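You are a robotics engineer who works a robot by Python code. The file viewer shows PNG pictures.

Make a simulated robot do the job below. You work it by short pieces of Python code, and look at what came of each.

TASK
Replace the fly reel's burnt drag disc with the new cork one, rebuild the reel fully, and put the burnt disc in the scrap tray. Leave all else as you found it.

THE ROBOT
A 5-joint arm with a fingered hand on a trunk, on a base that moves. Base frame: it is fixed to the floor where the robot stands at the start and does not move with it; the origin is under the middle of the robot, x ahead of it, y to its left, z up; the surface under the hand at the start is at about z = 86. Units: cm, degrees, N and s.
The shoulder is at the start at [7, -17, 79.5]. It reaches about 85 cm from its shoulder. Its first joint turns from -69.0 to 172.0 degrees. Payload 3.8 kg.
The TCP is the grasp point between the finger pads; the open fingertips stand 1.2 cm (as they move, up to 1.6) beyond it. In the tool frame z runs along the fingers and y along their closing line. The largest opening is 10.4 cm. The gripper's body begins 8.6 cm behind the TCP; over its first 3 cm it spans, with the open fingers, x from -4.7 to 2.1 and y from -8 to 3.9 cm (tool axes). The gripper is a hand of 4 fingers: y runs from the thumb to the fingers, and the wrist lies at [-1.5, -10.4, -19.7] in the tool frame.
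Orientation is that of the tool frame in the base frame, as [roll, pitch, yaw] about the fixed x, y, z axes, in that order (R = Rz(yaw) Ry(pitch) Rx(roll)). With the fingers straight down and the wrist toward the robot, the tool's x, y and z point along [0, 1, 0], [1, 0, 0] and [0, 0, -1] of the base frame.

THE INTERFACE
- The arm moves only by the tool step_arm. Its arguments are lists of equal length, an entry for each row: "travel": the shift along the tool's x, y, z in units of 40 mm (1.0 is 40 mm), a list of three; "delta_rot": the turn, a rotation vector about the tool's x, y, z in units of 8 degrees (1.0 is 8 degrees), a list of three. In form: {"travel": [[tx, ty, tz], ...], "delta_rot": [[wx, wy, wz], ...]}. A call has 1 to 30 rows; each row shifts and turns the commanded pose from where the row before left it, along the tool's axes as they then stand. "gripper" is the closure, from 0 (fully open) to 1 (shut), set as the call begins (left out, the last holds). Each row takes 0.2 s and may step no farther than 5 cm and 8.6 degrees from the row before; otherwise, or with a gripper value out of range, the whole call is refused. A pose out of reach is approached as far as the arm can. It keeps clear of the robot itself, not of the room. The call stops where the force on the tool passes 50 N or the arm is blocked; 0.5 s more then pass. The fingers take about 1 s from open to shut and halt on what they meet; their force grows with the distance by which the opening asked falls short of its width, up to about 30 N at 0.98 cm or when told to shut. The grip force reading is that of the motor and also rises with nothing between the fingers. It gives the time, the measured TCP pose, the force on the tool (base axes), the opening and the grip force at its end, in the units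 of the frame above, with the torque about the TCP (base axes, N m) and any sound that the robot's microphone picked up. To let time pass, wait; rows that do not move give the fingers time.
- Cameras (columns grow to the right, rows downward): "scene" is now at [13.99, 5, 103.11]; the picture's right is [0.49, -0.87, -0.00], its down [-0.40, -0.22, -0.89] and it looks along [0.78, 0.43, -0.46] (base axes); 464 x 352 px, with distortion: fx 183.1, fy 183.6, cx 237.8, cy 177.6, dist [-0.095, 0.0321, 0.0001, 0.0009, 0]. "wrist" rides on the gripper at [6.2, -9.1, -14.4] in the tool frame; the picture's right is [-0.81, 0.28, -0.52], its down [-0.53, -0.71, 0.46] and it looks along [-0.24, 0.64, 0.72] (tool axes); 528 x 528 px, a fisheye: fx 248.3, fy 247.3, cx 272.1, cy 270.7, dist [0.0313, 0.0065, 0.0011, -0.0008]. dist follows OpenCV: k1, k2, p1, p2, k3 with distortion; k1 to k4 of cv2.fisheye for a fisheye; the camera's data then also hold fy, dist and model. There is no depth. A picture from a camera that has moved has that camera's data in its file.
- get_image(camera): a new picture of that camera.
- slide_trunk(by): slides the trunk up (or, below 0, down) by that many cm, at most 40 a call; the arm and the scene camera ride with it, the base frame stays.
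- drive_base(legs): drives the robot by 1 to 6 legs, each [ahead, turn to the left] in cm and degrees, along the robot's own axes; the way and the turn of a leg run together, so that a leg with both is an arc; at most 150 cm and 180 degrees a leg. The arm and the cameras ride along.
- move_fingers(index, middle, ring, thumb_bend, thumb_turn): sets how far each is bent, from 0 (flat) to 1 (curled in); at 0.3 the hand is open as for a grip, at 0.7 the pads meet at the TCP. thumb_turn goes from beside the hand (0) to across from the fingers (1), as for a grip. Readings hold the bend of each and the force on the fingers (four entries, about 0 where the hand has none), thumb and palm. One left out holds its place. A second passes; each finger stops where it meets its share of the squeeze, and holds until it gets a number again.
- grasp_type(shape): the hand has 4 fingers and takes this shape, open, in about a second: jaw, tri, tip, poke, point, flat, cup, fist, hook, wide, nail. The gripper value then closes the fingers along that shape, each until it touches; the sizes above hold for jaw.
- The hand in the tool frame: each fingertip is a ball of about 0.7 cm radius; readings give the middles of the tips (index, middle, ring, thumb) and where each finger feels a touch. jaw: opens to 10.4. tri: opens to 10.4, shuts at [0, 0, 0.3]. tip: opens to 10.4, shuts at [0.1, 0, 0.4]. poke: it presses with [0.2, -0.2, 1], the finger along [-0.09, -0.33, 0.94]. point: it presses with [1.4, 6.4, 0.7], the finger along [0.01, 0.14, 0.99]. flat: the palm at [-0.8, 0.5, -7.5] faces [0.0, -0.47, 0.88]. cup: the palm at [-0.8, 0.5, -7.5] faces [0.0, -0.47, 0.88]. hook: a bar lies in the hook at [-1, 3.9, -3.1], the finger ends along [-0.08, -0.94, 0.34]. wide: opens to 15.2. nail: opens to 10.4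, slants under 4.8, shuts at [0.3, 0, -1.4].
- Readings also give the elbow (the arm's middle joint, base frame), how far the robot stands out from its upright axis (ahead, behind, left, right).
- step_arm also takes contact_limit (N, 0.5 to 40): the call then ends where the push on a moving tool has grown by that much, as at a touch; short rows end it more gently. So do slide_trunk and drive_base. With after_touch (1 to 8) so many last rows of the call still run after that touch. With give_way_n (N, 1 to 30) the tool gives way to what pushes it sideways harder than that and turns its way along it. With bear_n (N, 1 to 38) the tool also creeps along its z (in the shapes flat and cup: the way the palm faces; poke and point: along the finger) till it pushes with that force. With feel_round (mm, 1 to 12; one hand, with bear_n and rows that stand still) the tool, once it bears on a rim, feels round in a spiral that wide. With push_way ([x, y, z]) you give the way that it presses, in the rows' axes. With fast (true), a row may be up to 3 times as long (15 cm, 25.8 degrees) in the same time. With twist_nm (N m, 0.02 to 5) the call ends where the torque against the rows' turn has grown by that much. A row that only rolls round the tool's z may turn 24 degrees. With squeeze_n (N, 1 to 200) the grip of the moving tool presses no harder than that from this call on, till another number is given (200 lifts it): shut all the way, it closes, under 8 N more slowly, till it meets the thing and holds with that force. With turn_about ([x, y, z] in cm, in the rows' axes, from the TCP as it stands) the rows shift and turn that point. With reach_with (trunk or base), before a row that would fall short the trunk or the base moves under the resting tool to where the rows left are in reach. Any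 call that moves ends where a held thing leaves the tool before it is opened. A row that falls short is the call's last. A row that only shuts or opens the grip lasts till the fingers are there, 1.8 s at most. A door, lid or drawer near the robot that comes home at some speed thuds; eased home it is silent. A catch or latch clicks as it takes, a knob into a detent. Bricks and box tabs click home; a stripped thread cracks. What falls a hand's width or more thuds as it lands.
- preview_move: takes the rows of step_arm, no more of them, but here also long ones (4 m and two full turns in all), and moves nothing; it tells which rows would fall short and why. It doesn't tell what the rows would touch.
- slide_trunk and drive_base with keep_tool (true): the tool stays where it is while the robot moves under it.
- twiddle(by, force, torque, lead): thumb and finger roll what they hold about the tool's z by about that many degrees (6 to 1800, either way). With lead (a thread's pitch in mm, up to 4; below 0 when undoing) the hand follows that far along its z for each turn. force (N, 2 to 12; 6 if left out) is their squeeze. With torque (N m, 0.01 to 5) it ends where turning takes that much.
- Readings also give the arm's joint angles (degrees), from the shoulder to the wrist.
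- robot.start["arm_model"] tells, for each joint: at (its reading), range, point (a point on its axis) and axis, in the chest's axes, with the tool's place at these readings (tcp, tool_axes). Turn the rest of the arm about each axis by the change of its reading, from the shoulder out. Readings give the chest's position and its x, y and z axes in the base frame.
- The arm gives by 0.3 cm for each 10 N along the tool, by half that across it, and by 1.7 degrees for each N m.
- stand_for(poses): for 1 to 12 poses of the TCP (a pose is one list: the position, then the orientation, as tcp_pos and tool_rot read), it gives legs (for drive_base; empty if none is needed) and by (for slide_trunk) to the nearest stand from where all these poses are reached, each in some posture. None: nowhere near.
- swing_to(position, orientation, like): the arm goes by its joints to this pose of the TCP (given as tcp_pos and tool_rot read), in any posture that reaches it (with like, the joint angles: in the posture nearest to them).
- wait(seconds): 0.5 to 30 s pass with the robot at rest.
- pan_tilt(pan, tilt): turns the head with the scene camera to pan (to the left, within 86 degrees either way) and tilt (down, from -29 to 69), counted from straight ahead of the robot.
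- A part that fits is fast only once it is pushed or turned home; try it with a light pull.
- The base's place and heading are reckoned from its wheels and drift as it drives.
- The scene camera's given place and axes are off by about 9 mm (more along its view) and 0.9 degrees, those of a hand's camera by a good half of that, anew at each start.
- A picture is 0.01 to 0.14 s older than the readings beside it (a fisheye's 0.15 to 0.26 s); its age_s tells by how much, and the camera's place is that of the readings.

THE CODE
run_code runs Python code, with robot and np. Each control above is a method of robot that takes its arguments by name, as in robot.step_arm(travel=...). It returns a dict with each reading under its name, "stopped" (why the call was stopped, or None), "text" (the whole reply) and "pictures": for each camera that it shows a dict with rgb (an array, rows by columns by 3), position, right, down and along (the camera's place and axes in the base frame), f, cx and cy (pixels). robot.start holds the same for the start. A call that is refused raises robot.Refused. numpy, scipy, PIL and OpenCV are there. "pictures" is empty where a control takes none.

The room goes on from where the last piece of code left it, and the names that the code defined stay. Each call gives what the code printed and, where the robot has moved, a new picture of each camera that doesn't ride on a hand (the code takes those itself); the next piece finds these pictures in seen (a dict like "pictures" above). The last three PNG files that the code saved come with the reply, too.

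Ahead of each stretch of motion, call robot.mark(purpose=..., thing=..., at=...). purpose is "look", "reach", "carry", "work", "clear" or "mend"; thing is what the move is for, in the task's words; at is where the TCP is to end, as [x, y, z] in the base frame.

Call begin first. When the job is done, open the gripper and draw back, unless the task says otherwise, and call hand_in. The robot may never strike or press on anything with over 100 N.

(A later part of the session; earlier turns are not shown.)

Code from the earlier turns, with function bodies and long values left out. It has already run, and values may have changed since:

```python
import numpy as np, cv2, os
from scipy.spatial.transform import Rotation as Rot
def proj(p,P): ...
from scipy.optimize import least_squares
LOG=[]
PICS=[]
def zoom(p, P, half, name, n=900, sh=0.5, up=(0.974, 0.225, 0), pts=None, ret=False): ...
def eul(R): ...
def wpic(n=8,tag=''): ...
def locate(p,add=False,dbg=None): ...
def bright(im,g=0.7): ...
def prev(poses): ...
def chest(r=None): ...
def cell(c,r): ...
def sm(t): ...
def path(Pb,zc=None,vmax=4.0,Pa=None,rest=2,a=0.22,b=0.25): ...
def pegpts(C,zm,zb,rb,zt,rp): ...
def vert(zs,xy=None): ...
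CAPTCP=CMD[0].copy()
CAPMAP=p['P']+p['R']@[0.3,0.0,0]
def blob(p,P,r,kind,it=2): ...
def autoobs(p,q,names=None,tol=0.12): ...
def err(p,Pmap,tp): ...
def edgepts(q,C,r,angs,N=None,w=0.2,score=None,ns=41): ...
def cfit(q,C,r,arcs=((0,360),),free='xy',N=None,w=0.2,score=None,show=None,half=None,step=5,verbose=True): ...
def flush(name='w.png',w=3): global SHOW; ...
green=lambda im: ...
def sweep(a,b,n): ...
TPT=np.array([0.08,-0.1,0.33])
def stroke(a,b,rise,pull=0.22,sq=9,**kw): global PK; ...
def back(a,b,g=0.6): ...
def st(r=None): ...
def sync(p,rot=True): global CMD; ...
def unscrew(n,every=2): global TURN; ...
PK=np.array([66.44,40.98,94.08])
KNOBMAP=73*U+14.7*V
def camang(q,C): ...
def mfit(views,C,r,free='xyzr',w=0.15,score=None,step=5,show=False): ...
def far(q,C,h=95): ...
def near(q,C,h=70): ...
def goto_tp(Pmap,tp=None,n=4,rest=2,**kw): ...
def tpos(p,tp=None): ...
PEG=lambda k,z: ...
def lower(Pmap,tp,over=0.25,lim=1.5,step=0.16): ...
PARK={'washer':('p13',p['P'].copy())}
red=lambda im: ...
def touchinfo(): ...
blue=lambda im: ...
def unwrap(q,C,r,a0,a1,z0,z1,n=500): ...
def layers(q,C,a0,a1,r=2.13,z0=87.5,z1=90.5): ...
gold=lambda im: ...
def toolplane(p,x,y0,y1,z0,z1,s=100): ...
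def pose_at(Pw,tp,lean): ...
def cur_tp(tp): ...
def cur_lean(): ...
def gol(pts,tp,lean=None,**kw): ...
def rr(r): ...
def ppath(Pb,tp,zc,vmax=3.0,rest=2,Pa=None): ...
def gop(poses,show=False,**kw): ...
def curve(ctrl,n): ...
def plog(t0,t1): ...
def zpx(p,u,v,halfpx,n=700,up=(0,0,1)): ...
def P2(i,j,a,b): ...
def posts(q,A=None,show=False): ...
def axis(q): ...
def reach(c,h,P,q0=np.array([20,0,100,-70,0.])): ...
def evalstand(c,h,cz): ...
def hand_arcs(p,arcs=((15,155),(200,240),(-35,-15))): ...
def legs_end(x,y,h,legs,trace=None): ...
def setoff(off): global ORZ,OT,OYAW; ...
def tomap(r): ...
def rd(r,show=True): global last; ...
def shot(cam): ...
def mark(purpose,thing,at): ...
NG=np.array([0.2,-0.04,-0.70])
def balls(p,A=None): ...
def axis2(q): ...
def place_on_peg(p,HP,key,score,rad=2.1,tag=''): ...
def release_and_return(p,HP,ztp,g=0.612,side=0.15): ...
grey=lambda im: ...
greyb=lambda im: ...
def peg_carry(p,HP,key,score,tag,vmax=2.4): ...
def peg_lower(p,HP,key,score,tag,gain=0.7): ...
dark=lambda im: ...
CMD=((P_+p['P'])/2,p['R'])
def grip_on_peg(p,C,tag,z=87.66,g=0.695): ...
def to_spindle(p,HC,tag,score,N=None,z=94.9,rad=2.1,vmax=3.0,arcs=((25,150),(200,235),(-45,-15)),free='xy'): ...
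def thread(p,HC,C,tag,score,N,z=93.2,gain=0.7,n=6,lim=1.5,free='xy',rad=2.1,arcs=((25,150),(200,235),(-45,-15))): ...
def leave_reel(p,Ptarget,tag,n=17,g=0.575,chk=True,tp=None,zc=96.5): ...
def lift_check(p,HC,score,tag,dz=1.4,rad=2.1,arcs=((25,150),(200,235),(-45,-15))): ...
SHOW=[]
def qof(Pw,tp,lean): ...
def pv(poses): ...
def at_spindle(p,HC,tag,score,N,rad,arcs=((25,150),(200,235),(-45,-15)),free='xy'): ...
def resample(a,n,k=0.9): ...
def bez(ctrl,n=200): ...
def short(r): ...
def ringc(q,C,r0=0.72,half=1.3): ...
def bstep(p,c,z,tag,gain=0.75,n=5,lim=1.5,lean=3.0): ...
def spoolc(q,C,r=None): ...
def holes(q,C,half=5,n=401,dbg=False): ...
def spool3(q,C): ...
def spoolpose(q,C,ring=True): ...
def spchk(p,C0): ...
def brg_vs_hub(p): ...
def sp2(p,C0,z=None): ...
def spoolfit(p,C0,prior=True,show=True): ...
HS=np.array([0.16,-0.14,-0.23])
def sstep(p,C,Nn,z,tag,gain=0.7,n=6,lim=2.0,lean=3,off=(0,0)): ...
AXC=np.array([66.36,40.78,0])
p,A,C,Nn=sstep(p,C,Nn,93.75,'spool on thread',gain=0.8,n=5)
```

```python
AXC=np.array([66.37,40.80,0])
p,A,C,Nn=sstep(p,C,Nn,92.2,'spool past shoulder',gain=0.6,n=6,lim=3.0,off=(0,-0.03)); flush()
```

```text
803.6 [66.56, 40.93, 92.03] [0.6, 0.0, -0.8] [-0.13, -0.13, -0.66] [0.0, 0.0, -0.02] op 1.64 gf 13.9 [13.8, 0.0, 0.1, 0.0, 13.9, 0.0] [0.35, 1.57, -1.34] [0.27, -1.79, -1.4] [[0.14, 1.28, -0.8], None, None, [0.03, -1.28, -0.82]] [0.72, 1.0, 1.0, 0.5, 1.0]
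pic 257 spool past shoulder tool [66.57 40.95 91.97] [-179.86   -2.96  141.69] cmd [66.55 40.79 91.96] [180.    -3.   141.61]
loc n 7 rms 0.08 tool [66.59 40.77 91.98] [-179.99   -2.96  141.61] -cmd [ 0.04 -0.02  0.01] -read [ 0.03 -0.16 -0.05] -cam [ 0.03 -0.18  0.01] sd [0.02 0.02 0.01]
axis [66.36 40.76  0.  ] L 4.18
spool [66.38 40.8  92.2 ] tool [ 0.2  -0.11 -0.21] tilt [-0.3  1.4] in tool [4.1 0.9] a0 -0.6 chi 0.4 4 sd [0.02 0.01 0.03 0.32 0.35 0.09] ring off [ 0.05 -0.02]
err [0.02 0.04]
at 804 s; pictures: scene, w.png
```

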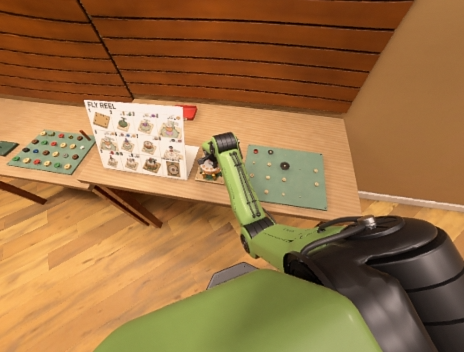

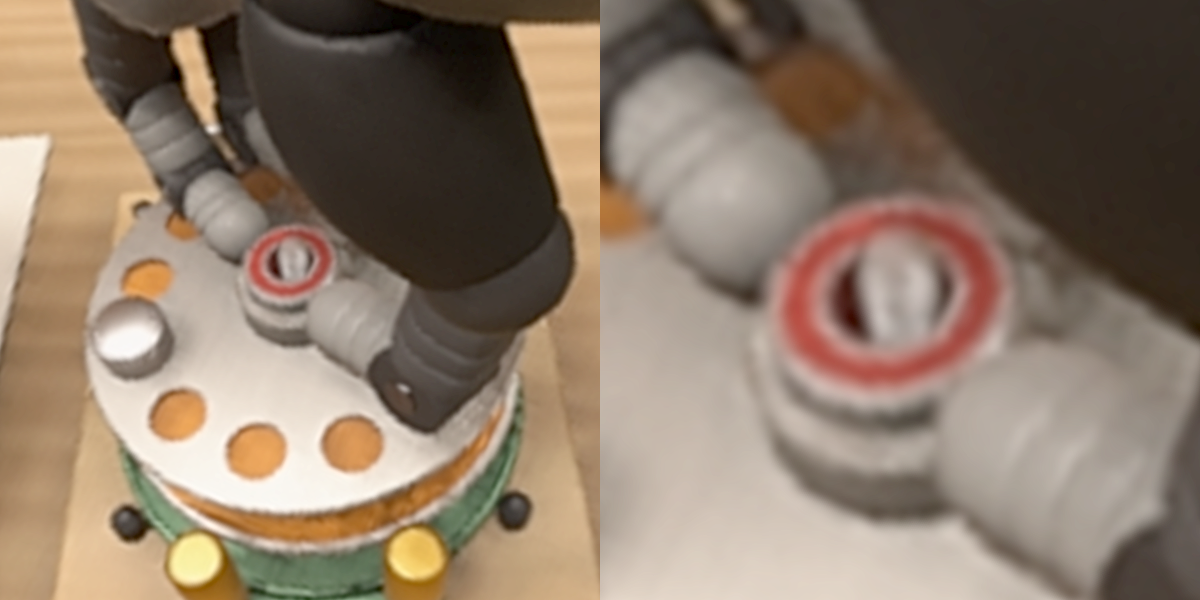

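```python
AXC=np.array([66.36,40.78,0])
p,A,C,Nn=sstep(p,C,Nn,91.1,'spool seated',gain=0.6,n=6,lim=4.0); flush()
```

```text
805.7 [66.4, 40.92, 91.03] [-0.4, -0.6, 2.0] [0.27, -0.58, 1.65] [0.02, 0.01, 0.0] op 1.73 gf 14.3 [14.4, 0.0, 0.0, 0.0, 14.6, 0.1] [0.35, 1.57, -1.34] [0.27, -1.79, -1.4] [[0.09, 1.11, -0.78], None, None, [-0.06, -1.3, -0.82]] [0.72, 1.0, 1.0, 0.5, 1.0]
pic 258 spool seated tool [66.58 40.86 91.02] [-179.92   -2.9   141.5 ] cmd [66.58 40.76 90.86] [180.    -3.   141.34]
loc n 7 rms 0.10 tool [66.55 40.8  90.97] [179.92  -2.92 141.55] -cmd [-0.03  0.04  0.1 ] -read [ 0.15 -0.12 -0.06] -cam [-0.03 -0.06 -0.05] sd [0.02 0.02 0.01]
axis [66.32 40.78  0.  ] L 4.17
spool [66.34 40.83 91.23] tool [ 0.2  -0.11 -0.25] tilt [ 0.5 -0. ] in tool [2.6 0.4] a0 -0.1 chi 0.7 4 sd [0.02 0.01 0.03 0.32 0.35 0.09] ring off [-0.    0.01]
err [0.01 0.05]
at 806 s; pictures: scene, w.png
```

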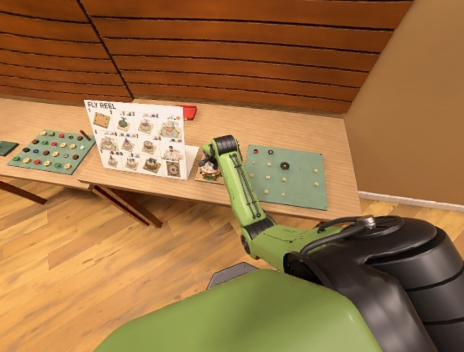

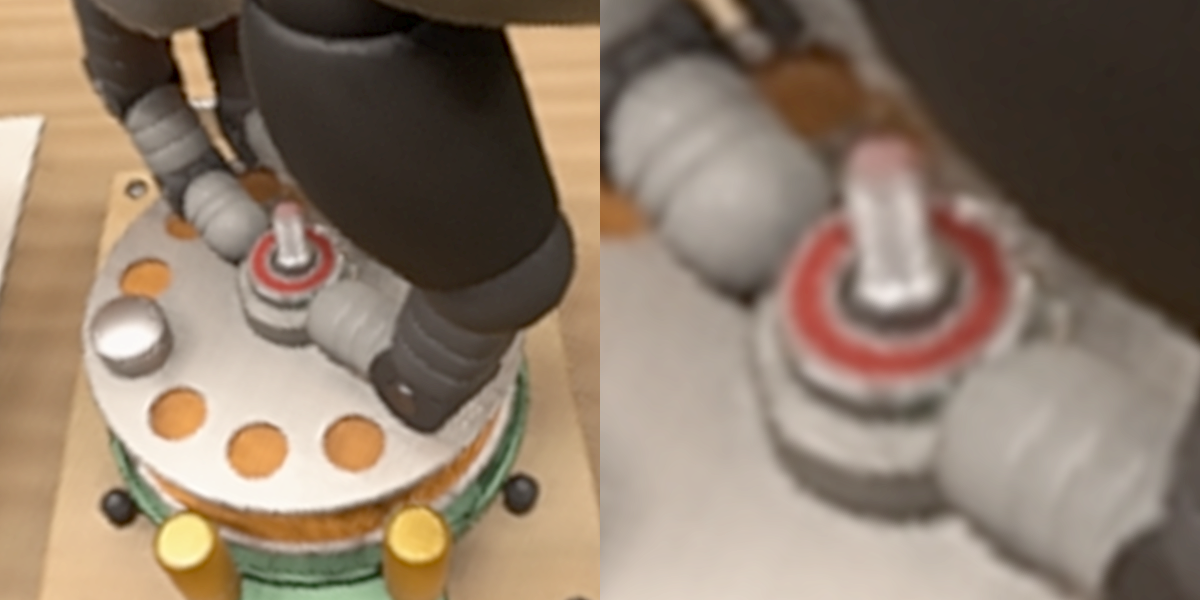

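```python
SHOW.clear()
for i,q_ in enumerate(PICS):
    t=q_.get('tag','')
    if 'washer' in t:
        r=q_['r']; print(i,t,r['time'],'P',q_.get('P',np.zeros(3)).round(2),eul(q_['R']) if 'R' in q_ else '','op',r['opening'],r['shape'],'ff',[r['finger forces'][k] for k in (0,4)],r['fingertips'][0],r['fingertips'][3],r.get('touch'))
print(PEG('p13',87.9),PARK if isinstance(PARK,dict) else '')
for k in (227,226,228,240):
    if 'q' in PICS[k]: SHOW.append(bright(zoom(PICS[k]['q'],PEG('p13',87.9),3,None,500,ret=True)[0]))
flush(w=4)
```

```text
63 washer hover 373.9 P [66.5  40.66 95.47] [179.98   0.36 109.9 ] op 3.8 nail ff [0.1, 0.0] [0.13, 2.68, -1.38] [0.2, -2.69, -1.58] None
64 washer at 376.1 P [66.51 40.78 91.87] [179.97   0.01 109.55] op 3.79 nail ff [0.0, 0.0] [0.13, 2.68, -1.38] [0.2, -2.69, -1.58] None
65 washer gripped 378.1 P [66.53 40.75 91.91] [179.95   0.03 109.53] op 2.0 nail ff [5.1, 4.5] [0.24, 1.63, -1.35] [0.23, -1.92, -1.48] [[0.0, 1.22, -0.7], None, None, [-0.08, -1.34, -0.77]]
66 washer lifted 380.2 P [66.48 40.79 95.2 ] [179.93  -0.01 109.55] op 1.98 nail ff [5.4, 5.5] [0.24, 1.63, -1.35] [0.23, -1.92, -1.48] [[0.02, 1.22, -0.8], None, None, [-0.12, -1.28, -0.79]]
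67 washer over p13 384.0 P [84.29 19.71 88.16] [179.95   0.1   70.  ] op 1.91 nail ff [5.9, 5.9] [0.29, 1.71, -1.34] [0.17, -1.87, -1.54] [[-0.26, 1.24, -0.75], None, None, [-0.25, -1.29, -0.6]]
68 washer on p13 385.8 P [84.45 19.81 87.37] [179.94   0.02  70.59] op 1.9 nail ff [6.1, 6.7] [0.29, 1.71, -1.34] [0.17, -1.87, -1.54] [[-0.1, 1.11, -0.82], None, None, [-0.13, -1.28, -0.93]]
69 washer on p13 387.1 P [84.31 19.79 87.18] [179.84   0.49  71.17] op 1.9 nail ff [6.1, 6.1] [0.29, 1.71, -1.34] [0.17, -1.87, -1.54] [[-0.05, 1.21, -0.84], None, None, [-0.06, -1.24, -0.78]]
[84.29 20.03 87.9 ] {'washer': ('p13', array([84.31, 19.79, 87.18])), 'spool': (None, array([81.95, 39.01, 88.38])), 'bearingB': (None, array([61.23, 28.8 , 85.49])), 'plate': ('p12', array([77.39, 18.67, 87.17])), 'cork': ('p01', array([69.46, 23.11, 87.1 ])), 'steel': ('p11', array([70.9 , 16.59, 87.17])), 'burnt': ('p22', None)}
at 806 s; pictures: w.png
```

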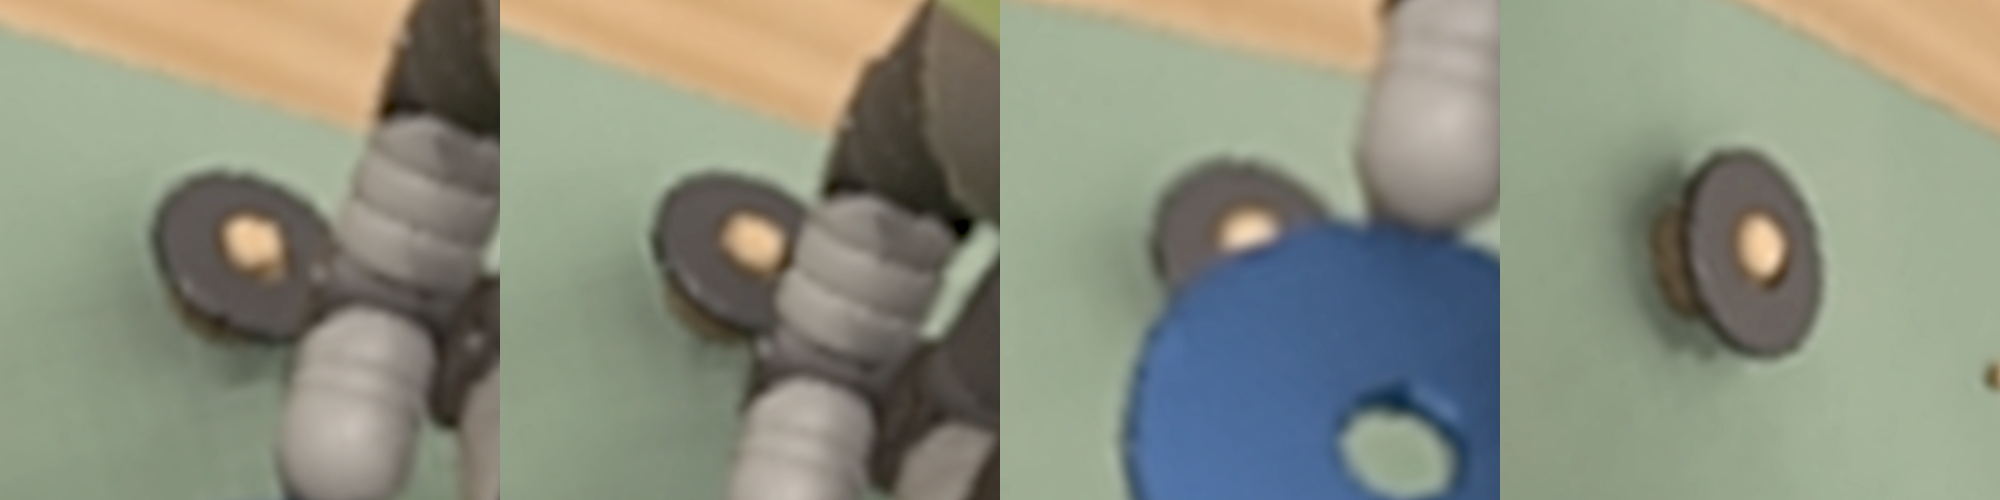

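```python
SHOW.clear()
WC,wr=mfit([(PICS[227]['q'],[(-20,140)]),(PICS[240]['q'],[(-170,30)])],PEG('p13',88.02),1.29,score=dark,w=0.3)
mark('clear','spool',np.r_[AXC[:2],94.5])
sync(p); Pa=cur_tp(NG)
r=gol([Pa,Pa+[0,0,0.03],Pa+[0,0,0.08]],NG,lean=3,gripper=0.67,squeeze_n=10); rr(r)
pc=wpic(tag='spool released'); qc=locate(pc); spoolfit(pc,np.r_[AXC[:2],91.16],prior=False); print(ringc(qc,np.r_[AXC[:2],92.6]))
SHOW.append(bright(zoom(qc,np.r_[AXC[:2],91.5],6,None,500,ret=True)[0]))
mark('reach','washer',np.r_[WC[:2],87.1])
Pa=cur_tp(NG); Pm=np.r_[Pa[:2],94.9]; Pb=np.r_[WC[:2],89.2]; d=(Pb-Pm)*[1,1,0]
a=np.vstack([np.linspace(Pa,Pm,40),bez([Pm,Pm+[0,0,1.2],Pm+0.15*d+[0,0,1.3],Pm+0.8*d+[0,0,-1],Pb+[0,0,2.5],Pb])])
pts=resample(a,18)+[Pb]*2; ls=list(np.linspace(3,1.0,18))+[1.0]*2
print(min(qof(P,NG,l)[3] for P,l in zip(pts,ls)))
r=gol(pts,NG,lean=ls); rr(r); short(r)
p=wpic(tag='over washer'); q=locate(p)
C,r_,N=cfit(q,WC,1.29,arcs=[(0,360)],free='xy',score=dark,w=0.3,show=True,half=3.5); flush()
```

```text
mfit [84.28 19.95 87.95] r 1.310 inl 60/72 rms 0.021
806.8 [66.38, 40.87, 90.99] [0.5, -0.9, 0.3] None [-0.01, 0.02, 0.0] op 3.35 gf 0.2 [0.0, 0.0, 0.0, 0.0, 0.0, 0.0] [0.27, 2.4, -1.28] [0.16, -2.59, -1.38] None [0.68, 0.97, 0.99, 0.48, 1.0]
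pic 259 spool released tool [66.55 40.81 90.98] [-179.92   -3.09  141.18] cmd [66.55 40.8  91.05] [180.    -3.   141.46]
loc n 8 rms 0.10 tool [66.54 40.76 90.89] [179.93  -3.1  141.21] -cmd [-0.02 -0.05 -0.16] -read [ 0.16 -0.11 -0.1 ] -cam [-0.02 -0.06 -0.1 ] sd [0.02 0.02 0.01]
spool [66.28 40.78 91.27] tool [ 0.24 -0.14 -0.37] tilt [ 0.6 -0.2] in tool [2.5 0.3] a0 -2.5 chi 0.4 4 sd [0.02 0.01 0.04 0.38 0.34 0.1 ] ring off [ 0.02 -0.  ]
(array([66.35, 40.82, 92.6 ]), np.float64(0.715307651745958))
-81.46842132979795
810.9 [84.11, 19.5, 88.47] [0.8, 0.2, 0.8] [-0.14, 0.23, 0.24] [-0.02, -0.02, 0.0] op 3.49 gf 0.2 [0.0, 0.1, 0.0, 0.0, 0.0, 0.0] [0.16, 2.52, -1.42] [0.14, -2.59, -1.48] None [0.68, 0.93, 0.95, 0.48, 1.0]
pic 260 over washer tool [84.07 19.63 88.42] [-179.92   -1.1    96.87] cmd [84.34 19.76 88.5 ] [-180.     -1.     97.04]
loc n 3 rms 0.12 tool [84.02 19.45 88.42] [-179.89   -1.01   96.86] -cmd [-0.32 -0.31 -0.07] -read [-0.09 -0.05 -0.05] -cam [-0.06 -0.18 -0.  ] sd [0.04 0.03 0.04]
circle [84.26 19.98 87.95] r 1.290 tilt [0. 0.] inl 53/72 rms 0.020
at 811 s; pictures: scene, w.png
```

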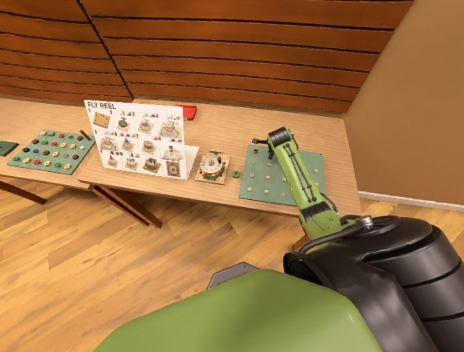

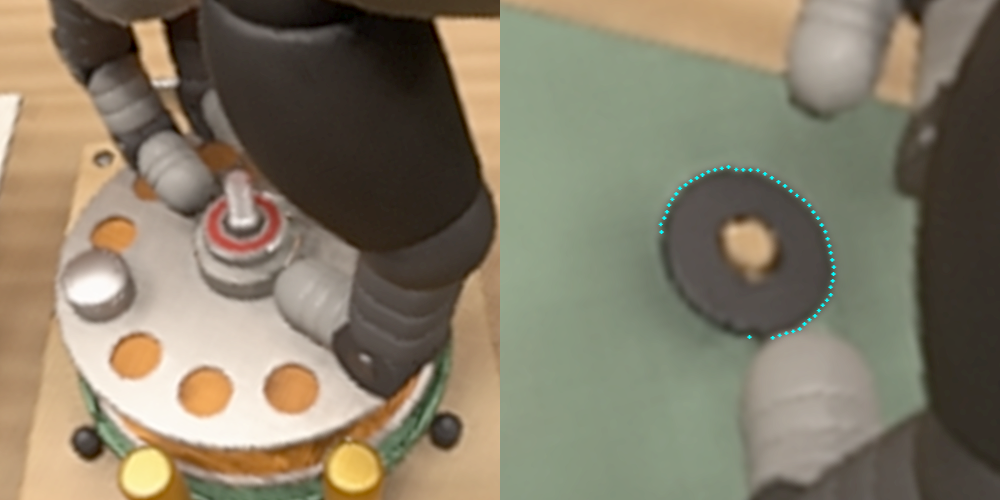

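```python
TW=np.array([0.12,-0.05,-0.94]); WC=np.r_[C[:2],87.97]
sync(p); Pa=cur_tp(TW); Pb=np.r_[(Pa+0.85*(WC-Pa))[:2],87.97]
r=gol(curve([Pa,np.r_[Pb[:2],Pa[2]-0.2],Pb],5)+[Pb]*2,TW,lean=1.0,gripper=0.72,squeeze_n=4); rr(r); short(r)
p=wpic(tag='at washer'); q=locate(p)
def wchk(p,C0,free='xy',N=None,arcs=((20,150),(215,250),(-60,-30))):
    C,r_,N=cfit(p['q'],C0,1.3,arcs=hand_arcs(p,arcs),free=free,score=dark,w=0.25,show=True,half=3,N=N); print('in tool',(p['R'].T@(C-p['P'])).round(2)); return C,N
C,N=wchk(p,WC); flush()
```

```text
812.6 [84.31, 19.98, 87.16] [0.1, -0.5, 0.6] [0.05, 0.42, -0.05] [0.03, -0.01, -0.02] op 2.9 gf 0.0 [0.0, 0.0, 0.0, 0.0, 0.0, 0.0] [0.17, 2.12, -1.44] [0.16, -2.3, -1.43] None [0.71, 0.93, 0.95, 0.5, 1.0]
pic 261 at washer tool [84.32 19.89 87.18] [179.83  -1.08  97.98] cmd [84.28 19.82 87.03] [180.    -1.    98.03]
loc n 1 rms -1.00 tool [84.32 19.89 87.18] [179.83  -1.08  97.98] -cmd [0.04 0.07 0.15] -read [ 0.01 -0.09  0.02] -cam [ 0.  0. -0.] sd [1. 1. 1.]
circle [84.28 20.05 87.97] r 1.300 tilt [0. 0.] inl 29/39 rms 0.024
in tool [ 0.19 -0.01 -0.79]
at 813 s; pictures: scene, w.png
```

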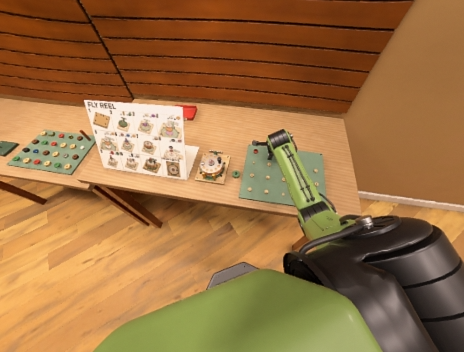

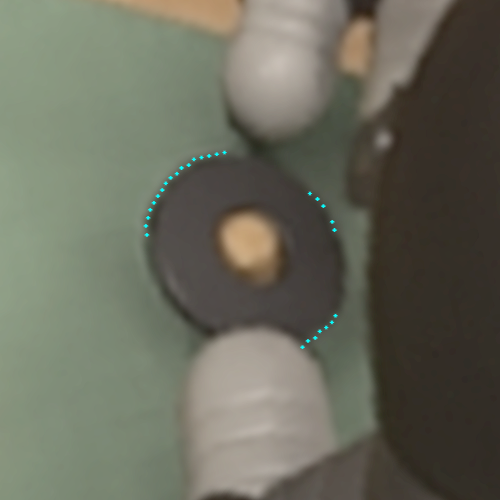

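```python
sync(p); Pa=cur_tp(TW); Pb=Pa+0.05*CMD[1][:,0]+[0,0,-0.13]
r=gol([Pa+(Pb-Pa)*0.6,Pb,Pb],TW,lean=1.0)
r=gol([Pb]*4,TW,lean=1.0,gripper=0.84,squeeze_n=4); rr(r); short(r)
p=wpic(tag='washer pinched'); q=locate(p); C,N=wchk(p,WC); flush()
```

```text
814.9 [84.37, 19.89, 87.06] [0.0, -0.3, 2.8] [0.05, -0.06, 1.31] [-0.01, 0.03, -0.03] op 1.93 gf 3.7 [4.9, 0.1, 0.0, 0.0, 5.1, 0.0] [0.27, 1.68, -1.31] [0.24, -1.87, -1.51] [[0.15, 1.19, -1.01], None, None, [0.52, -1.32, -0.92]] [0.72, 0.98, 1.0, 0.5, 1.0]
pic 262 washer pinched tool [84.29 19.92 87.13] [179.84  -1.12  97.99] cmd [84.31 19.93 87.05] [-180.     -1.     98.19]
loc n 1 rms -1.00 tool [84.29 19.92 87.13] [179.84  -1.12  97.99] -cmd [-0.01 -0.02  0.08] -read [-0.08  0.03  0.07] -cam [ 0.  0. -0.] sd [1. 1. 1.]
circle [84.1  20.16 87.97] r 1.300 tilt [0. 0.] inl 23/39 rms 0.018
in tool [ 0.28 -0.16 -0.84]
at 815 s; pictures: scene, w.png
```

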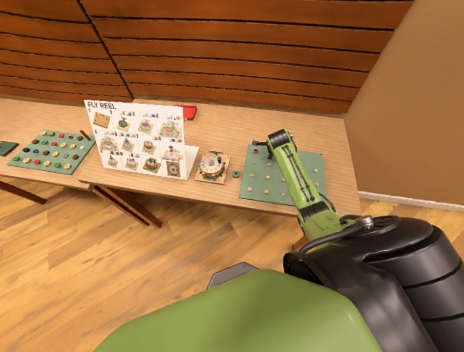

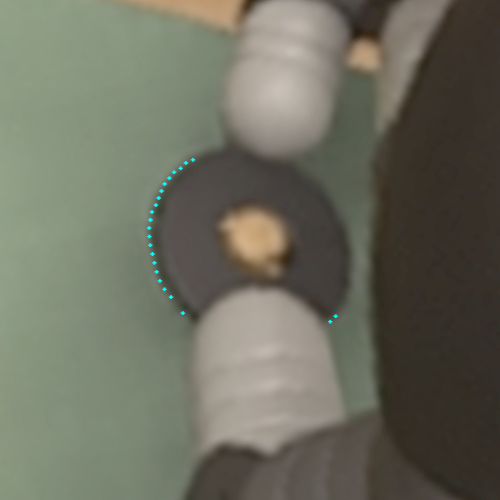

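```python
mark('carry','washer',np.r_[AXC[:2],91.95])
sync(p); Pa=cur_tp(TW); Pb=Pa+[0,0,1.5]
r=gol(curve([Pa,Pb],5)+[Pb]*2,TW,lean=1.0); rr(r); short(r)
p=wpic(tag='washer lifted'); q=locate(p); C,N=wchk(p,tpos(p,[0.2,-0.08,-0.92]),free='xyt'); flush()
```

```text
816.5 [84.39, 19.96, 88.39] [0.4, 1.0, -0.1] [-0.09, 0.19, -0.08] [-0.01, 0.04, 0.01] op 1.93 gf 4.3 [4.3, 0.1, 0.1, 0.0, 3.2, 0.0] [0.27, 1.68, -1.31] [0.24, -1.87, -1.51] [[0.04, 1.22, -1.01], None, None, [0.5, -1.38, -0.7]] [0.72, 0.98, 1.0, 0.5, 1.0]
pic 263 washer lifted tool [84.28 20.02 88.61] [-179.73   -0.74   97.49] cmd [84.29 19.91 88.63] [-180.     -1.     97.25]
loc n 1 rms -1.00 tool [84.28 20.02 88.61] [-179.73   -0.74   97.49] -cmd [-0.01  0.11 -0.02] -read [-0.11  0.06  0.22] -cam [-0.  0.  0.] sd [1. 1. 1.]
circle [84.05 20.32 89.53] r 1.300 tilt [-9.9  3. ] inl 34/39 rms 0.014
in tool [ 0.33 -0.2  -0.92]
at 817 s; pictures: scene, w.png
```

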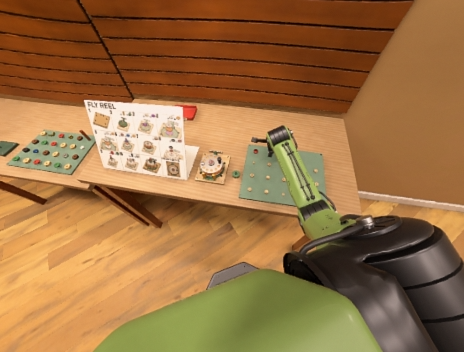

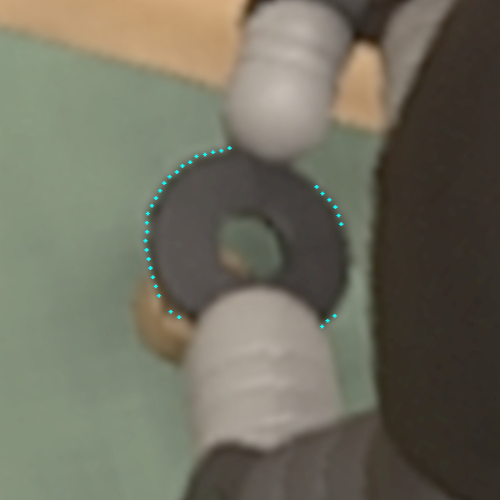

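```python
HW=np.array([0.3,-0.13,-0.85]); Nt=p['R'].T@N
Pa=cur_tp(HW); Pb=np.r_[AXC[:2],94.8]; d=(Pb-Pa)*[1,1,0]
a=bez([Pa,Pa+[0,0,2.5],Pa+0.2*d+[0,0,5.0],Pa+0.85*d+[0,0,7.4],Pb+[0,0,1.3],Pb])
pts=resample(a,17)+[Pb]*2; ls=list(np.linspace(1,2.5,17))+[2.5]*2
print([(round(float(np.linalg.norm((P-AXC)[:2])),1),round(float(P[2]),1)) for P in pts],min(qof(P,HW,l)[3] for P,l in zip(pts,ls)))
r=gol(pts,HW,lean=ls); rr(r); short(r)
p=wpic(tag='washer over spindle'); q=locate(p); AXC=axis2(q)
C,N=wchk(p,tpos(p,HW),free='xy',N=p['R']@Nt); print('err',(C-AXC).round(2)); flush()
```

```text
[(27.1, 89.9), (26.7, 90.7), (25.6, 91.5), (24.1, 92.2), (22.2, 92.9), (20.1, 93.5), (17.8, 94.1), (15.4, 94.6), (13.0, 95.0), (10.5, 95.3), (8.2, 95.6), (6.0, 95.7), (4.0, 95.8), (2.3, 95.7), (1.0, 95.5), (0.2, 95.2), (0.0, 94.8), (0.0, 94.8), (0.0, 94.8)] -81.73827378170296
820.4 [66.69, 40.65, 93.5] [-0.6, 0.1, -0.6] [0.17, -0.03, -0.58] [0.02, 0.01, -0.01] op 1.92 gf 4.1 [4.5, 0.1, 0.0, 0.0, 3.1, 0.0] [0.27, 1.68, -1.31] [0.26, -1.86, -1.46] [[0.07, 1.21, -0.98], None, None, [0.42, -1.46, -0.78]] [0.72, 0.98, 1.0, 0.5, 1.0]
pic 264 washer over spindle tool [66.62 40.85 93.54] [-179.65   -2.34  142.74] cmd [66.65 40.72 93.94] [-180.    -2.5  142.5]
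loc n 8 rms 0.09 tool [66.71 40.74 93.51] [-179.79   -2.3   142.7 ] -cmd [ 0.07  0.02 -0.43] -read [0.02 0.09 0.01] -cam [ 0.1  -0.11 -0.03] sd [0.02 0.02 0.01]
axis [66.33 40.77  0.  ] L 4.17
circle [66.41 40.78 94.37] r 1.300 tilt [-7.9 -5.9] inl 32/39 rms 0.018
in tool [ 0.31 -0.15 -0.85]
err [ 0.08  0.01 94.37]
at 820 s; pictures: scene, w.png
```

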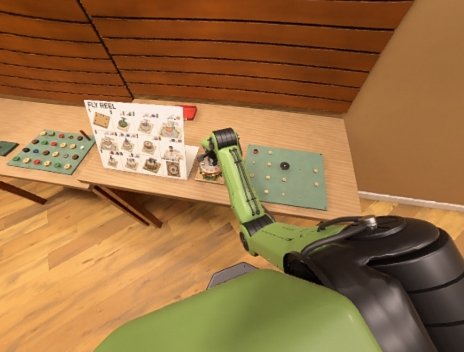

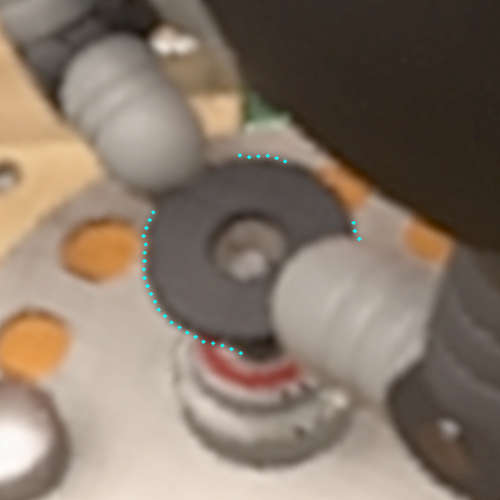

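```python
sync(p); Pa=cur_tp(HW); xy=Pa[:2]-0.5*(C-AXC)[:2]
pts=curve([Pa,np.r_[xy,Pa[2]-0.2],np.r_[xy,92.95]],6)
r=gol(pts+[pts[-1]]*2,HW,contact_limit=2.0); rr(r); short(r)
p=wpic(tag='washer down'); q=locate(p); AXC=axis2(q)
C,N=wchk(p,tpos(p,HW),free='xyt',N=p['R']@Nt); print('err',(C-AXC).round(2)); flush()
```

```text
822.2 [66.48, 40.74, 92.22] [-0.9, 0.7, 0.8] [-0.22, -0.33, 0.15] [0.0, 0.03, 0.03] op 1.96 gf 4.0 [6.7, 0.0, 0.0, 0.0, 5.1, 0.1] [0.33, 1.68, -1.38] [0.21, -1.92, -1.45] [[0.1, 1.11, -1.03], None, None, [0.54, -1.35, -0.75]] [0.72, 0.98, 1.0, 0.5, 1.0]
pic 265 washer down tool [66.7  40.87 92.21] [-179.78   -2.46  142.2 ] cmd [66.68 40.74 92.09] [-180.     -2.5   142.16]
loc n 8 rms 0.09 tool [66.73 40.77 92.2 ] [-179.91   -2.4   142.3 ] -cmd [0.05 0.04 0.12] -read [ 0.25  0.03 -0.02] -cam [ 0.03 -0.09 -0.01] sd [0.02 0.02 0.01]
axis [66.32 40.79  0.  ] L 4.18
circle [66.46 40.84 93.07] r 1.300 tilt [-9.8 -3.1] inl 29/39 rms 0.014
in tool [ 0.29 -0.11 -0.85]
err [ 0.14  0.05 93.07]
at 822 s; pictures: scene, w.png
```

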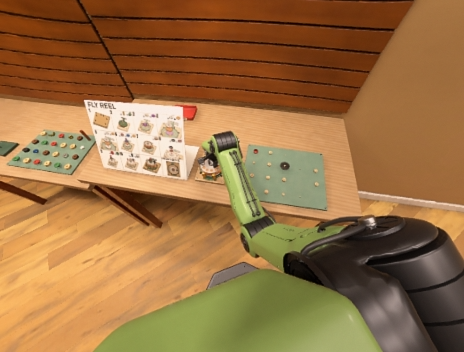

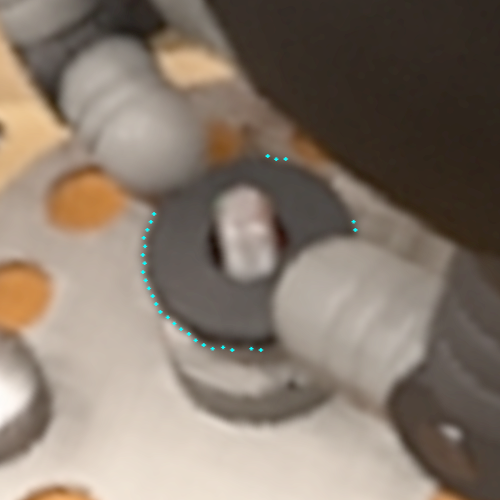

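```python
import re
for l in LOG:
    if re.search('roll|stroke|twid',l['text']): print(l['time'],[x for x in l['text'].split('\n') if re.search('roll|stroke|twid',x)],l['tcp_pos'],l['opening'],l['shape'])
for i,q_ in enumerate(PICS[:64]):
    t=q_.get('tag',''); r=q_['r']; print(i,t,r['time'],'P',q_.get('P',np.zeros(3)).round(2),eul(q_['R']).round(0) if 'R' in q_ else '','op',r['opening'],r['shape'],'ff',[r['finger forces'][k] for k in (0,4)],[x for x in (r.get('touch') or []) if x])
print(TPT,PK,KNOBMAP,CAPMAP,CAPTCP)
```

```text
52.8 ['fingers rolled: 0.0', 'strokes: 0', 'stopped: the wrist has no room to roll'] [66.53, 40.52, 93.95] 1.48 nail
0 first hover 21.7 P [ 67.22  36.1  108.11] [180.  -0.  98.] op 10.37 jaw ff [0.0, 0.0] []
1 over cap 24.5 P [0. 0. 0.]  op 3.98 tip ff [0.1, 0.0] []
2 over cap again 25.0 P [66.12 41.43 98.99] [-180.   -0.  111.] op 3.96 tip ff [0.0, 0.1] []
3 around cap 26.4 P [66.79 40.74 95.04] [-180.   -0.  109.] op 3.96 tip ff [0.0, 0.0] []
4 cap pinched 27.9 P [66.78 40.78 95.17] [-180.   -0.  109.] op 2.33 tip ff [2.7, 2.5] [[-0.09, 1.33, 0.89], [0.1, -1.62, 0.72]]
5 cap pinched2 29.2 P [66.79 40.74 95.29] [-180.   -0.  109.] op 1.8 tip ff [3.5, 3.0] [[-0.12, 1.38, 1.0], [0.07, -1.27, 0.4]]
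6 cap pulled 31.1 P [66.81 40.77 96.04] [-180.   -0.  109.] op 1.26 tip ff [0.5, 0.4] [[0.17, 0.68, 1.03], [0.15, -1.03, 0.9]]
7 cap pull 2 36.2 P [66.76 40.75 95.86] [180.  -0. 109.] op 1.12 tip ff [10.6, 13.9] [[0.11, 0.8, 0.92], [-0.14, -1.06, 0.91]]
8 nail open 38.2 P [66.66 40.75 95.65] [-180.   -0.  109.] op 4.05 nail ff [0.0, 0.0] []
9 nail at cap 41.6 P [66.59 40.63 93.53] [180.  -0. 109.] op 2.32 nail ff [0.6, 0.0] [[0.62, 1.41, -0.62]]
10 cap pull 3 44.4 P [66.67 40.58 93.84] [-180.   -0.  109.] op 1.55 nail ff [3.9, 3.9] [[0.12, 0.99, -0.83], [0.17, -1.11, -1.02]]
11 cap pull 4 48.5 P [66.53 40.62 94.22] [-180.    1.  109.] op 1.44 nail ff [7.6, 7.4] [[0.11, 1.03, -0.83], [0.23, -1.05, -0.9]]
12 reel down 50.2 P [66.65 40.59 93.92] [-180.   -0.  109.] op 1.48 nail ff [7.0, 5.6] [[0.06, 1.04, -0.79], [0.21, -1.13, -0.85]]
13 twiddled 52.8 P [66.64 40.59 93.9 ] [-180.   -0.  109.] op 1.48 nail ff [7.2, 5.5] [[0.13, 0.9, -0.81], [0.2, -1.09, -0.91]]
14 tw12 54.3 P [66.79 40.46 93.94] [-180.    8.  120.] op 1.48 nail ff [8.1, 8.7] [[0.08, 0.95, -0.83], [0.47, -1.11, -0.91]]
15 tw26 55.6 P [66.91 40.43 94.04] [180.  18. 135.] op 1.43 nail ff [9.4, 9.1] [[-0.03, 0.98, -0.84], [0.46, -1.17, -0.83]]
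16 tw back 57.7 P [66.6  40.53 94.08] [-180.   -0.  109.] op 1.42 nail ff [9.3, 8.0] [[-0.08, 1.06, -0.75], [0.2, -1.16, -0.81]]
17 tw back b 57.7 P [66.59 40.53 94.08] [-180.   -0.  109.] op 1.42 nail ff [9.3, 8.0] [[-0.08, 1.06, -0.75], [0.2, -1.16, -0.81]]
18 regrip 61.0 P [66.65 40.56 93.67] [-180.   -0.  109.] op 2.39 nail ff [0.0, 0.0] []
19 ring 64.9 P [66.62 40.56 93.63] [-180.   -0.  109.] op 1.68 fingers ff [10.7, 8.5] [[0.13, 0.99, -0.92], [0.36, -1.08, -1.13]]
20 yaw-10 open 72.6 P [66.4  40.72 93.5 ] [-180.   -7.   99.] op 2.52 nail ff [0.0, 0.1] []
21 pry 1 80.1 P [66.71 40.54 93.8 ] [-180.   -6.   98.] op 1.68 fingers ff [8.3, 5.6] [[0.36, 1.18, -0.8], [-3.03, 1.09, -0.81], [0.2, -1.06, -1.02]]
22 pry 2 82.6 P [66.62 40.79 94.48] [-180.   -7.   98.] op 1.58 fingers ff [7.1, 8.2] [[0.42, 1.03, -0.82], [-3.09, 0.5, -0.36], [0.09, -1.04, -0.85]]
23 cap lifted 85.7 P [66.41 40.68 97.17] [-180.   -0.  109.] op 1.56 nail ff [3.4, 3.6] [[0.42, 1.05, -0.78], [0.0, -1.15, -0.81]]
24 cap over mat 88.5 P [82.37 26.26 89.26] [180.  -0.  80.] op 1.48 nail ff [3.0, 3.0] [[0.12, 0.98, -0.79], [-0.07, -0.94, -0.73]]
25 cap down 90.5 P [82.63 26.14 87.  ] [180.  -0.  81.] op 1.48 nail ff [4.5, 3.2] [[0.11, 1.06, -0.98], [0.27, -0.96, -0.92]]
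26 over knob 94.6 P [66.52 40.5  94.66] [-180.   -0.  109.] op 3.48 nail ff [0.0, 0.0] []
27 knob pull 98.9 P [66.44 40.7  92.25] [-180.   -0.  109.] op 2.79 nail ff [10.4, 10.6] [[0.15, 1.61, -1.4], [0.28, -1.8, -1.52]]
28 knob pry 106.0 P [66.54 40.47 92.49] [-180.   -0.  109.] op 2.88 fingers ff [12.9, 9.0] [[0.09, 1.76, -1.12], [-2.92, 0.38, -1.82], [0.35, -1.78, -1.44]]
29 knob pry2 108.5 P [66.41 40.93 92.53] [180.  -0. 109.] op 2.85 fingers ff [10.5, 11.5] [[0.07, 1.58, -1.23], [-3.14, -0.21, -2.05], [0.2, -1.78, -1.4]]
30 knob pry3 110.6 P [66.38 41.   92.38] [-180.   -0.  109.] op 2.79 fingers ff [11.8, 10.6] [[0.09, 1.63, -1.3], [0.12, -1.76, -1.41]]
31 knob pry4 113.6 P [66.47 40.87 92.14] [-180.   -0.  109.] op 2.81 fingers ff [13.7, 11.5] [[0.23, 1.62, -1.41], [0.2, -1.67, -1.42]]
32 knob twist 115.3 P [66.76 40.56 92.19] [180.  12. 126.] op 2.72 fingers ff [16.0, 8.4] [[0.15, 1.63, -1.21], [0.41, -1.67, -1.53]]
33 knob lever 118.2 P [66.48 41.09 92.44] [180.  -6. 101.] op 2.5 fingers ff [0.0, 0.1] [[-3.01, 1.22, 0.82]]
34 settled 120.6 P [66.37 41.71 92.8 ] [180.  -6. 103.] op 1.31 fingers ff [3.9, 0.9] [[0.0, 0.54, -1.31], [-0.22, -1.44, -1.68]]
35 settled2 122.0 P [66.31 41.59 92.67] [180.  -6. 103.] op 3.5 fingers ff [0.2, 0.0] [[0.33, 1.21, -0.43]]
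36 recentred 125.8 P [66.6  40.62 92.66] [180.  -6. 100.] op 4.32 nail ff [0.0, 0.0] []
37 knob low 127.8 P [66.74 40.39 91.96] [180.  -6. 100.] op 4.32 nail ff [0.0, 0.2] [[-1.06, 0.62, -2.31]]
38 knob lean20 129.2 P [66.7  40.74 92.16] [180. -15.  89.] op 3.98 nail ff [0.1, 0.1] [[-1.08, 0.41, -2.4]]
39 knob ? 135.4 P [66.66 40.42 92.27] [180. -14.  89.] op 2.5 fingers ff [0.0, 0.1] [[-3.03, 0.9, 0.34]]
40 knob pull5 139.2 P [66.77 40.31 92.52] [180. -14.  89.] op 2.7 fingers ff [0.0, 0.1] [[-2.97, 1.61, 0.67]]
41 knob pull6 141.3 P [66.8  40.5  92.55] [180. -14.  89.] op 2.71 fingers ff [0.1, 0.0] [[-3.01, 1.72, 0.68]]
42 knob seated 144.4 P [66.68 40.73 92.01] [180. -14.  89.] op 1.9 fingers ff [25.3, 26.7] [[0.34, 1.64, -1.44], [0.28, -1.59, -1.47]]
43 knob regrip 146.6 P [66.63 40.58 92.09] [-180.  -14.   89.] op 2.71 nail ff [28.0, 24.7] [[0.28, 1.57, -1.42], [0.2, -1.64, -1.1]]
44 knob twist2 148.4 P [66.8  40.27 92.15] [180.   1. 110.] op 2.54 nail ff [29.3, 27.7] [[0.18, 1.56, -1.43], [0.35, -1.66, -1.51]]
45 knob twist3 149.5 P [66.89 40.27 92.17] [180.   9. 121.] op 2.54 nail ff [32.6, 27.6] [[0.14, 1.62, -1.33], [0.24, -1.68, -1.51]]
46 knob lift test 150.4 P [66.87 40.34 92.36] [180.   9. 121.] op 2.51 nail ff [32.0, 27.5] [[0.14, 1.54, -1.26], [0.24, -1.72, -1.48]]
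47 stroke1 end 151.9 P [67.48 40.26 92.49] [180.  29. 145.] op 2.58 nail ff [18.3, 15.1] [[0.16, 1.58, -1.19], [0.08, -1.54, -1.45]]
48 stroke2 start 158.9 P [66.58 40.32 93.89] [180. -27.  75.] op 4.07 tip ff [0.1, 0.0] []
49 stroke2 end 163.9 P [66.5  41.15 94.23] [180.  27. 146.] op 2.9 tip ff [6.3, 7.3] [[0.01, 1.67, 0.37], [-0.02, -1.73, 0.26]]
50 stroke4 end 179.5 P [66.51 41.09 94.18] [180.  27. 145.] op 2.79 tip ff [7.6, 9.0] [[0.0, 1.68, 0.45], [0.07, -1.68, 0.23]]
51 stroke7 end 203.1 P [66.46 41.11 94.34] [180.  27. 146.] op 2.85 tip ff [7.5, 8.0] [[-0.11, 1.56, 0.34], [0.05, -1.71, 0.41]]
52 strokes 251.0 P [66.35 41.19 94.36] [180.  27. 146.] op 2.88 tip ff [7.1, 8.5] [[0.16, 1.62, 0.27], [-0.14, -1.7, 0.3]]
53 strokes 299.1 P [66.23 41.22 94.47] [180.  27. 145.] op 2.89 tip ff [6.9, 7.8] [[0.02, 1.71, 0.38], [0.1, -1.61, 0.37]]
54 resync 302.5 P [66.31 40.54 94.24] [-180.  -27.   75.] op 4.06 tip ff [0.1, 0.0] []
55 knob end stroke 307.5 P [66.6  41.08 94.48] [180.  28. 146.] op 2.93 tip ff [6.8, 8.6] [[0.12, 1.6, 0.45], [-0.05, -1.69, 0.36]]
56 knob pull 308.4 P [66.54 41.   94.57] [180.  28. 146.] op 2.98 tip ff [7.4, 7.4] [[0.1, 1.62, 0.41], [0.28, -1.77, 0.24]]
57 knob 355.8 P [66.49 41.05 94.73] [180.  27. 145.] op 3.2 tip ff [2.8, 3.3] [[0.04, 1.56, 0.32], [0.09, -1.64, 0.29]]
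58 knob free 358.4 P [66.6  40.86 94.45] [180.  -0. 109.] op 4.4 tip ff [0.0, 0.0] []
59 knob lifted 362.9 P [66.53 40.98 97.45] [180.  -0. 110.] op 2.88 tip ff [9.0, 9.0] [[0.13, 1.78, 0.42], [-0.15, -1.55, 0.37]]
60 knob down 366.2 P [67.9  30.26 87.78] [180.   0.  90.] op 2.86 tip ff [9.0, 8.9] [[0.07, 1.72, 0.44], [0.0, -1.62, 0.36]]
61 knob down 368.0 P [67.92 30.3  87.21] [180.   0.  91.] op 2.85 tip ff [9.0, 10.0] [[0.11, 1.69, 0.4], [0.09, -1.71, 0.37]]
62 knob standing 370.8 P [67.93 30.18 90.79] [180.   0.  90.] op 4.61 tip ff [0.0, 0.1] []
63 washer hover 373.9 P [66.5  40.66 95.47] [180.   0. 110.] op 3.8 nail ff [0.1, 0.0] []
[ 0.08 -0.1   0.33] [66.44 40.98 94.08] [67.98 30.39 86.2 ] [82.62 26.57 86.77] [82.84 26.24 86.87]
at 822 s; pictures: none, as the robot has not moved
```

```python
SHOW.clear()
sync(p); Pa=cur_tp(HW); Pb=Pa+[-0.09,-0.03,-0.07]
r=gol([Pa+(Pb-Pa)*0.6,Pb,Pb],HW); rr(r)
mark('clear','washer',np.r_[AXC[:2],94.5])
r=gol([Pb,Pb,Pb+[0,0,0.05]],HW,gripper=0.67,squeeze_n=10); rr(r)
pc=wpic(tag='washer released'); qc=locate(pc); AXC=axis2(qc)
C,r_,N=cfit(qc,np.r_[AXC[:2],92.85],1.3,arcs=hand_arcs(pc,((20,150),(215,250),(-60,-30))),free='xyt',score=dark,w=0.25,show=True,half=3)
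flush()
```

```text
822.9 [66.64, 40.81, 92.22] [-0.3, 0.4, 1.8] None [-0.02, -0.01, 0.01] op 1.97 gf 3.8 [6.7, 0.0, 0.1, 0.0, 5.8, 0.1] [0.33, 1.68, -1.38] [0.21, -1.92, -1.45] [[0.16, 1.14, -1.02], None, None, [0.51, -1.35, -0.8]] [0.72, 0.98, 1.0, 0.5, 1.0]
824.5 [66.68, 40.8, 92.14] [0.5, -0.7, 0.0] None [0.0, -0.01, 0.01] op 3.4 gf 0.0 [0.0, 0.1, 0.1, 0.0, 0.0, 0.0] [0.16, 2.42, -1.38] [0.25, -2.55, -1.4] None [0.68, 0.93, 0.95, 0.49, 1.0]
pic 266 washer released tool [66.68 40.86 92.06] [-179.82   -2.47  142.26] cmd [66.64 40.74 92.18] [-180.     -2.5   142.24]
loc n 8 rms 0.08 tool [66.72 40.79 92.07] [-179.89   -2.41  142.32] -cmd [ 0.08  0.05 -0.11] -read [ 0.04 -0.01 -0.07] -cam [ 0.04 -0.07  0.02] sd [0.02 0.02 0.01]
axis [66.32 40.78  0.  ] L 4.18
circle [66.31 40.78 92.85] r 1.300 tilt [-3.6 -1. ] inl 35/39 rms 0.016
at 825 s; pictures: scene, w.png
```

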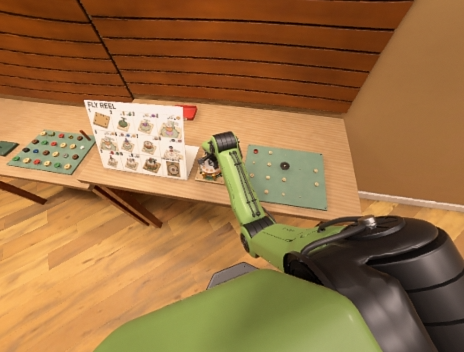

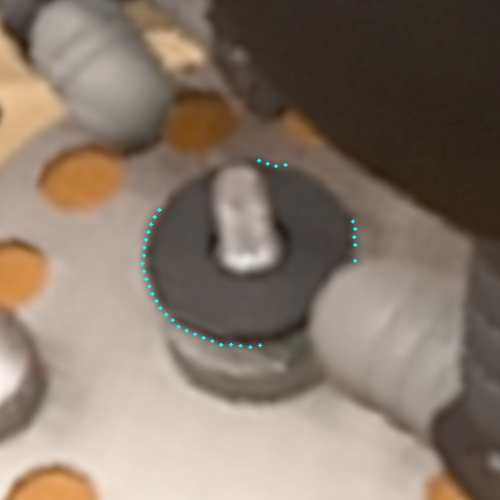

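```python
SHOW.clear()
mark('reach','drag knob',np.r_[KNOBMAP[:2],87.2])
sync(pc); Pa=cur_tp(NG); Pm=np.r_[Pa[:2],94.8]; Pb=np.r_[KNOBMAP[:2],91.6]; d=(Pb-Pm)*[1,1,0]
a=np.vstack([np.linspace(Pa,Pm,40),bez([Pm,Pm+[0,0,0.9],Pm+0.3*d+[0,0,1.0],Pm+0.85*d+[0,0,0.4],Pb+[0,0,1.5],Pb])])
pts=resample(a,12)+[Pb]; ls=list(np.linspace(2.5,0,12))+[0]
print([(round(float(np.linalg.norm((P-AXC)[:2])),1),round(float(P[2]),1)) for P in pts],min(qof(P,NG,l)[3] for P,l in zip(pts,ls)))
r=gol(pts,NG,lean=ls); rr(r); 
if not short(r):
    r=rd(robot.grasp_type(shape='tip'),False); rr(r)
p=wpic(tag='over knob 2'); q=locate(p)
SHOW.append(bright(zoom(q,np.r_[KNOBMAP[:2],87.2],5,None,600,ret=True)[0]))
SHOW.append(bright(zoom(PICS[62]['q'],np.r_[KNOBMAP[:2],87.2],3,None,600,ret=True)[0]));flush()
```

```text
[(0.3, 93.2), (0.3, 94.0), (0.3, 95.1), (1.5, 95.4), (3.2, 95.4), (4.9, 95.2), (6.5, 94.8), (8.1, 94.3), (9.3, 93.5), (10.2, 92.7), (10.5, 92.0), (10.5, 91.6), (10.5, 91.6)] -82.96561858874125
827.3 [68.01, 30.22, 91.07] [-0.4, 0.4, -0.4] None [-0.01, -0.01, -0.02] op 3.4 gf 0.0 [0.0, 0.0, 0.0, 0.0, 0.0, 0.0] [0.16, 2.42, -1.38] [0.25, -2.55, -1.4] None [0.68, 0.93, 0.95, 0.49, 1.0]
828.2 [67.96, 30.21, 91.09] [-0.3, -0.1, 0.7] None [0.04, 0.02, 0.0] op 9.09 gf 0.1 [0.0, 0.0, 0.0, 0.0, 0.1, 0.0] [-0.02, 5.51, 0.35] [0.12, -5.86, 0.24] None [0.33, 0.93, 0.95, 0.35, 0.98]
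pic 267 over knob 2 tool [67.99 30.41 91.09] [-179.97   -0.37  130.24] cmd [68.14 30.26 90.9 ] [-180.      0.    130.58]
loc n 7 rms 0.17 tool [67.93 30.16 90.99] [179.91  -0.39 130.21] -cmd [-0.21 -0.1   0.09] -read [-0.03 -0.05 -0.1 ] -cam [-0.06 -0.24 -0.1 ] sd [0.02 0.02 0.01]
at 828 s; pictures: scene, w.png
```

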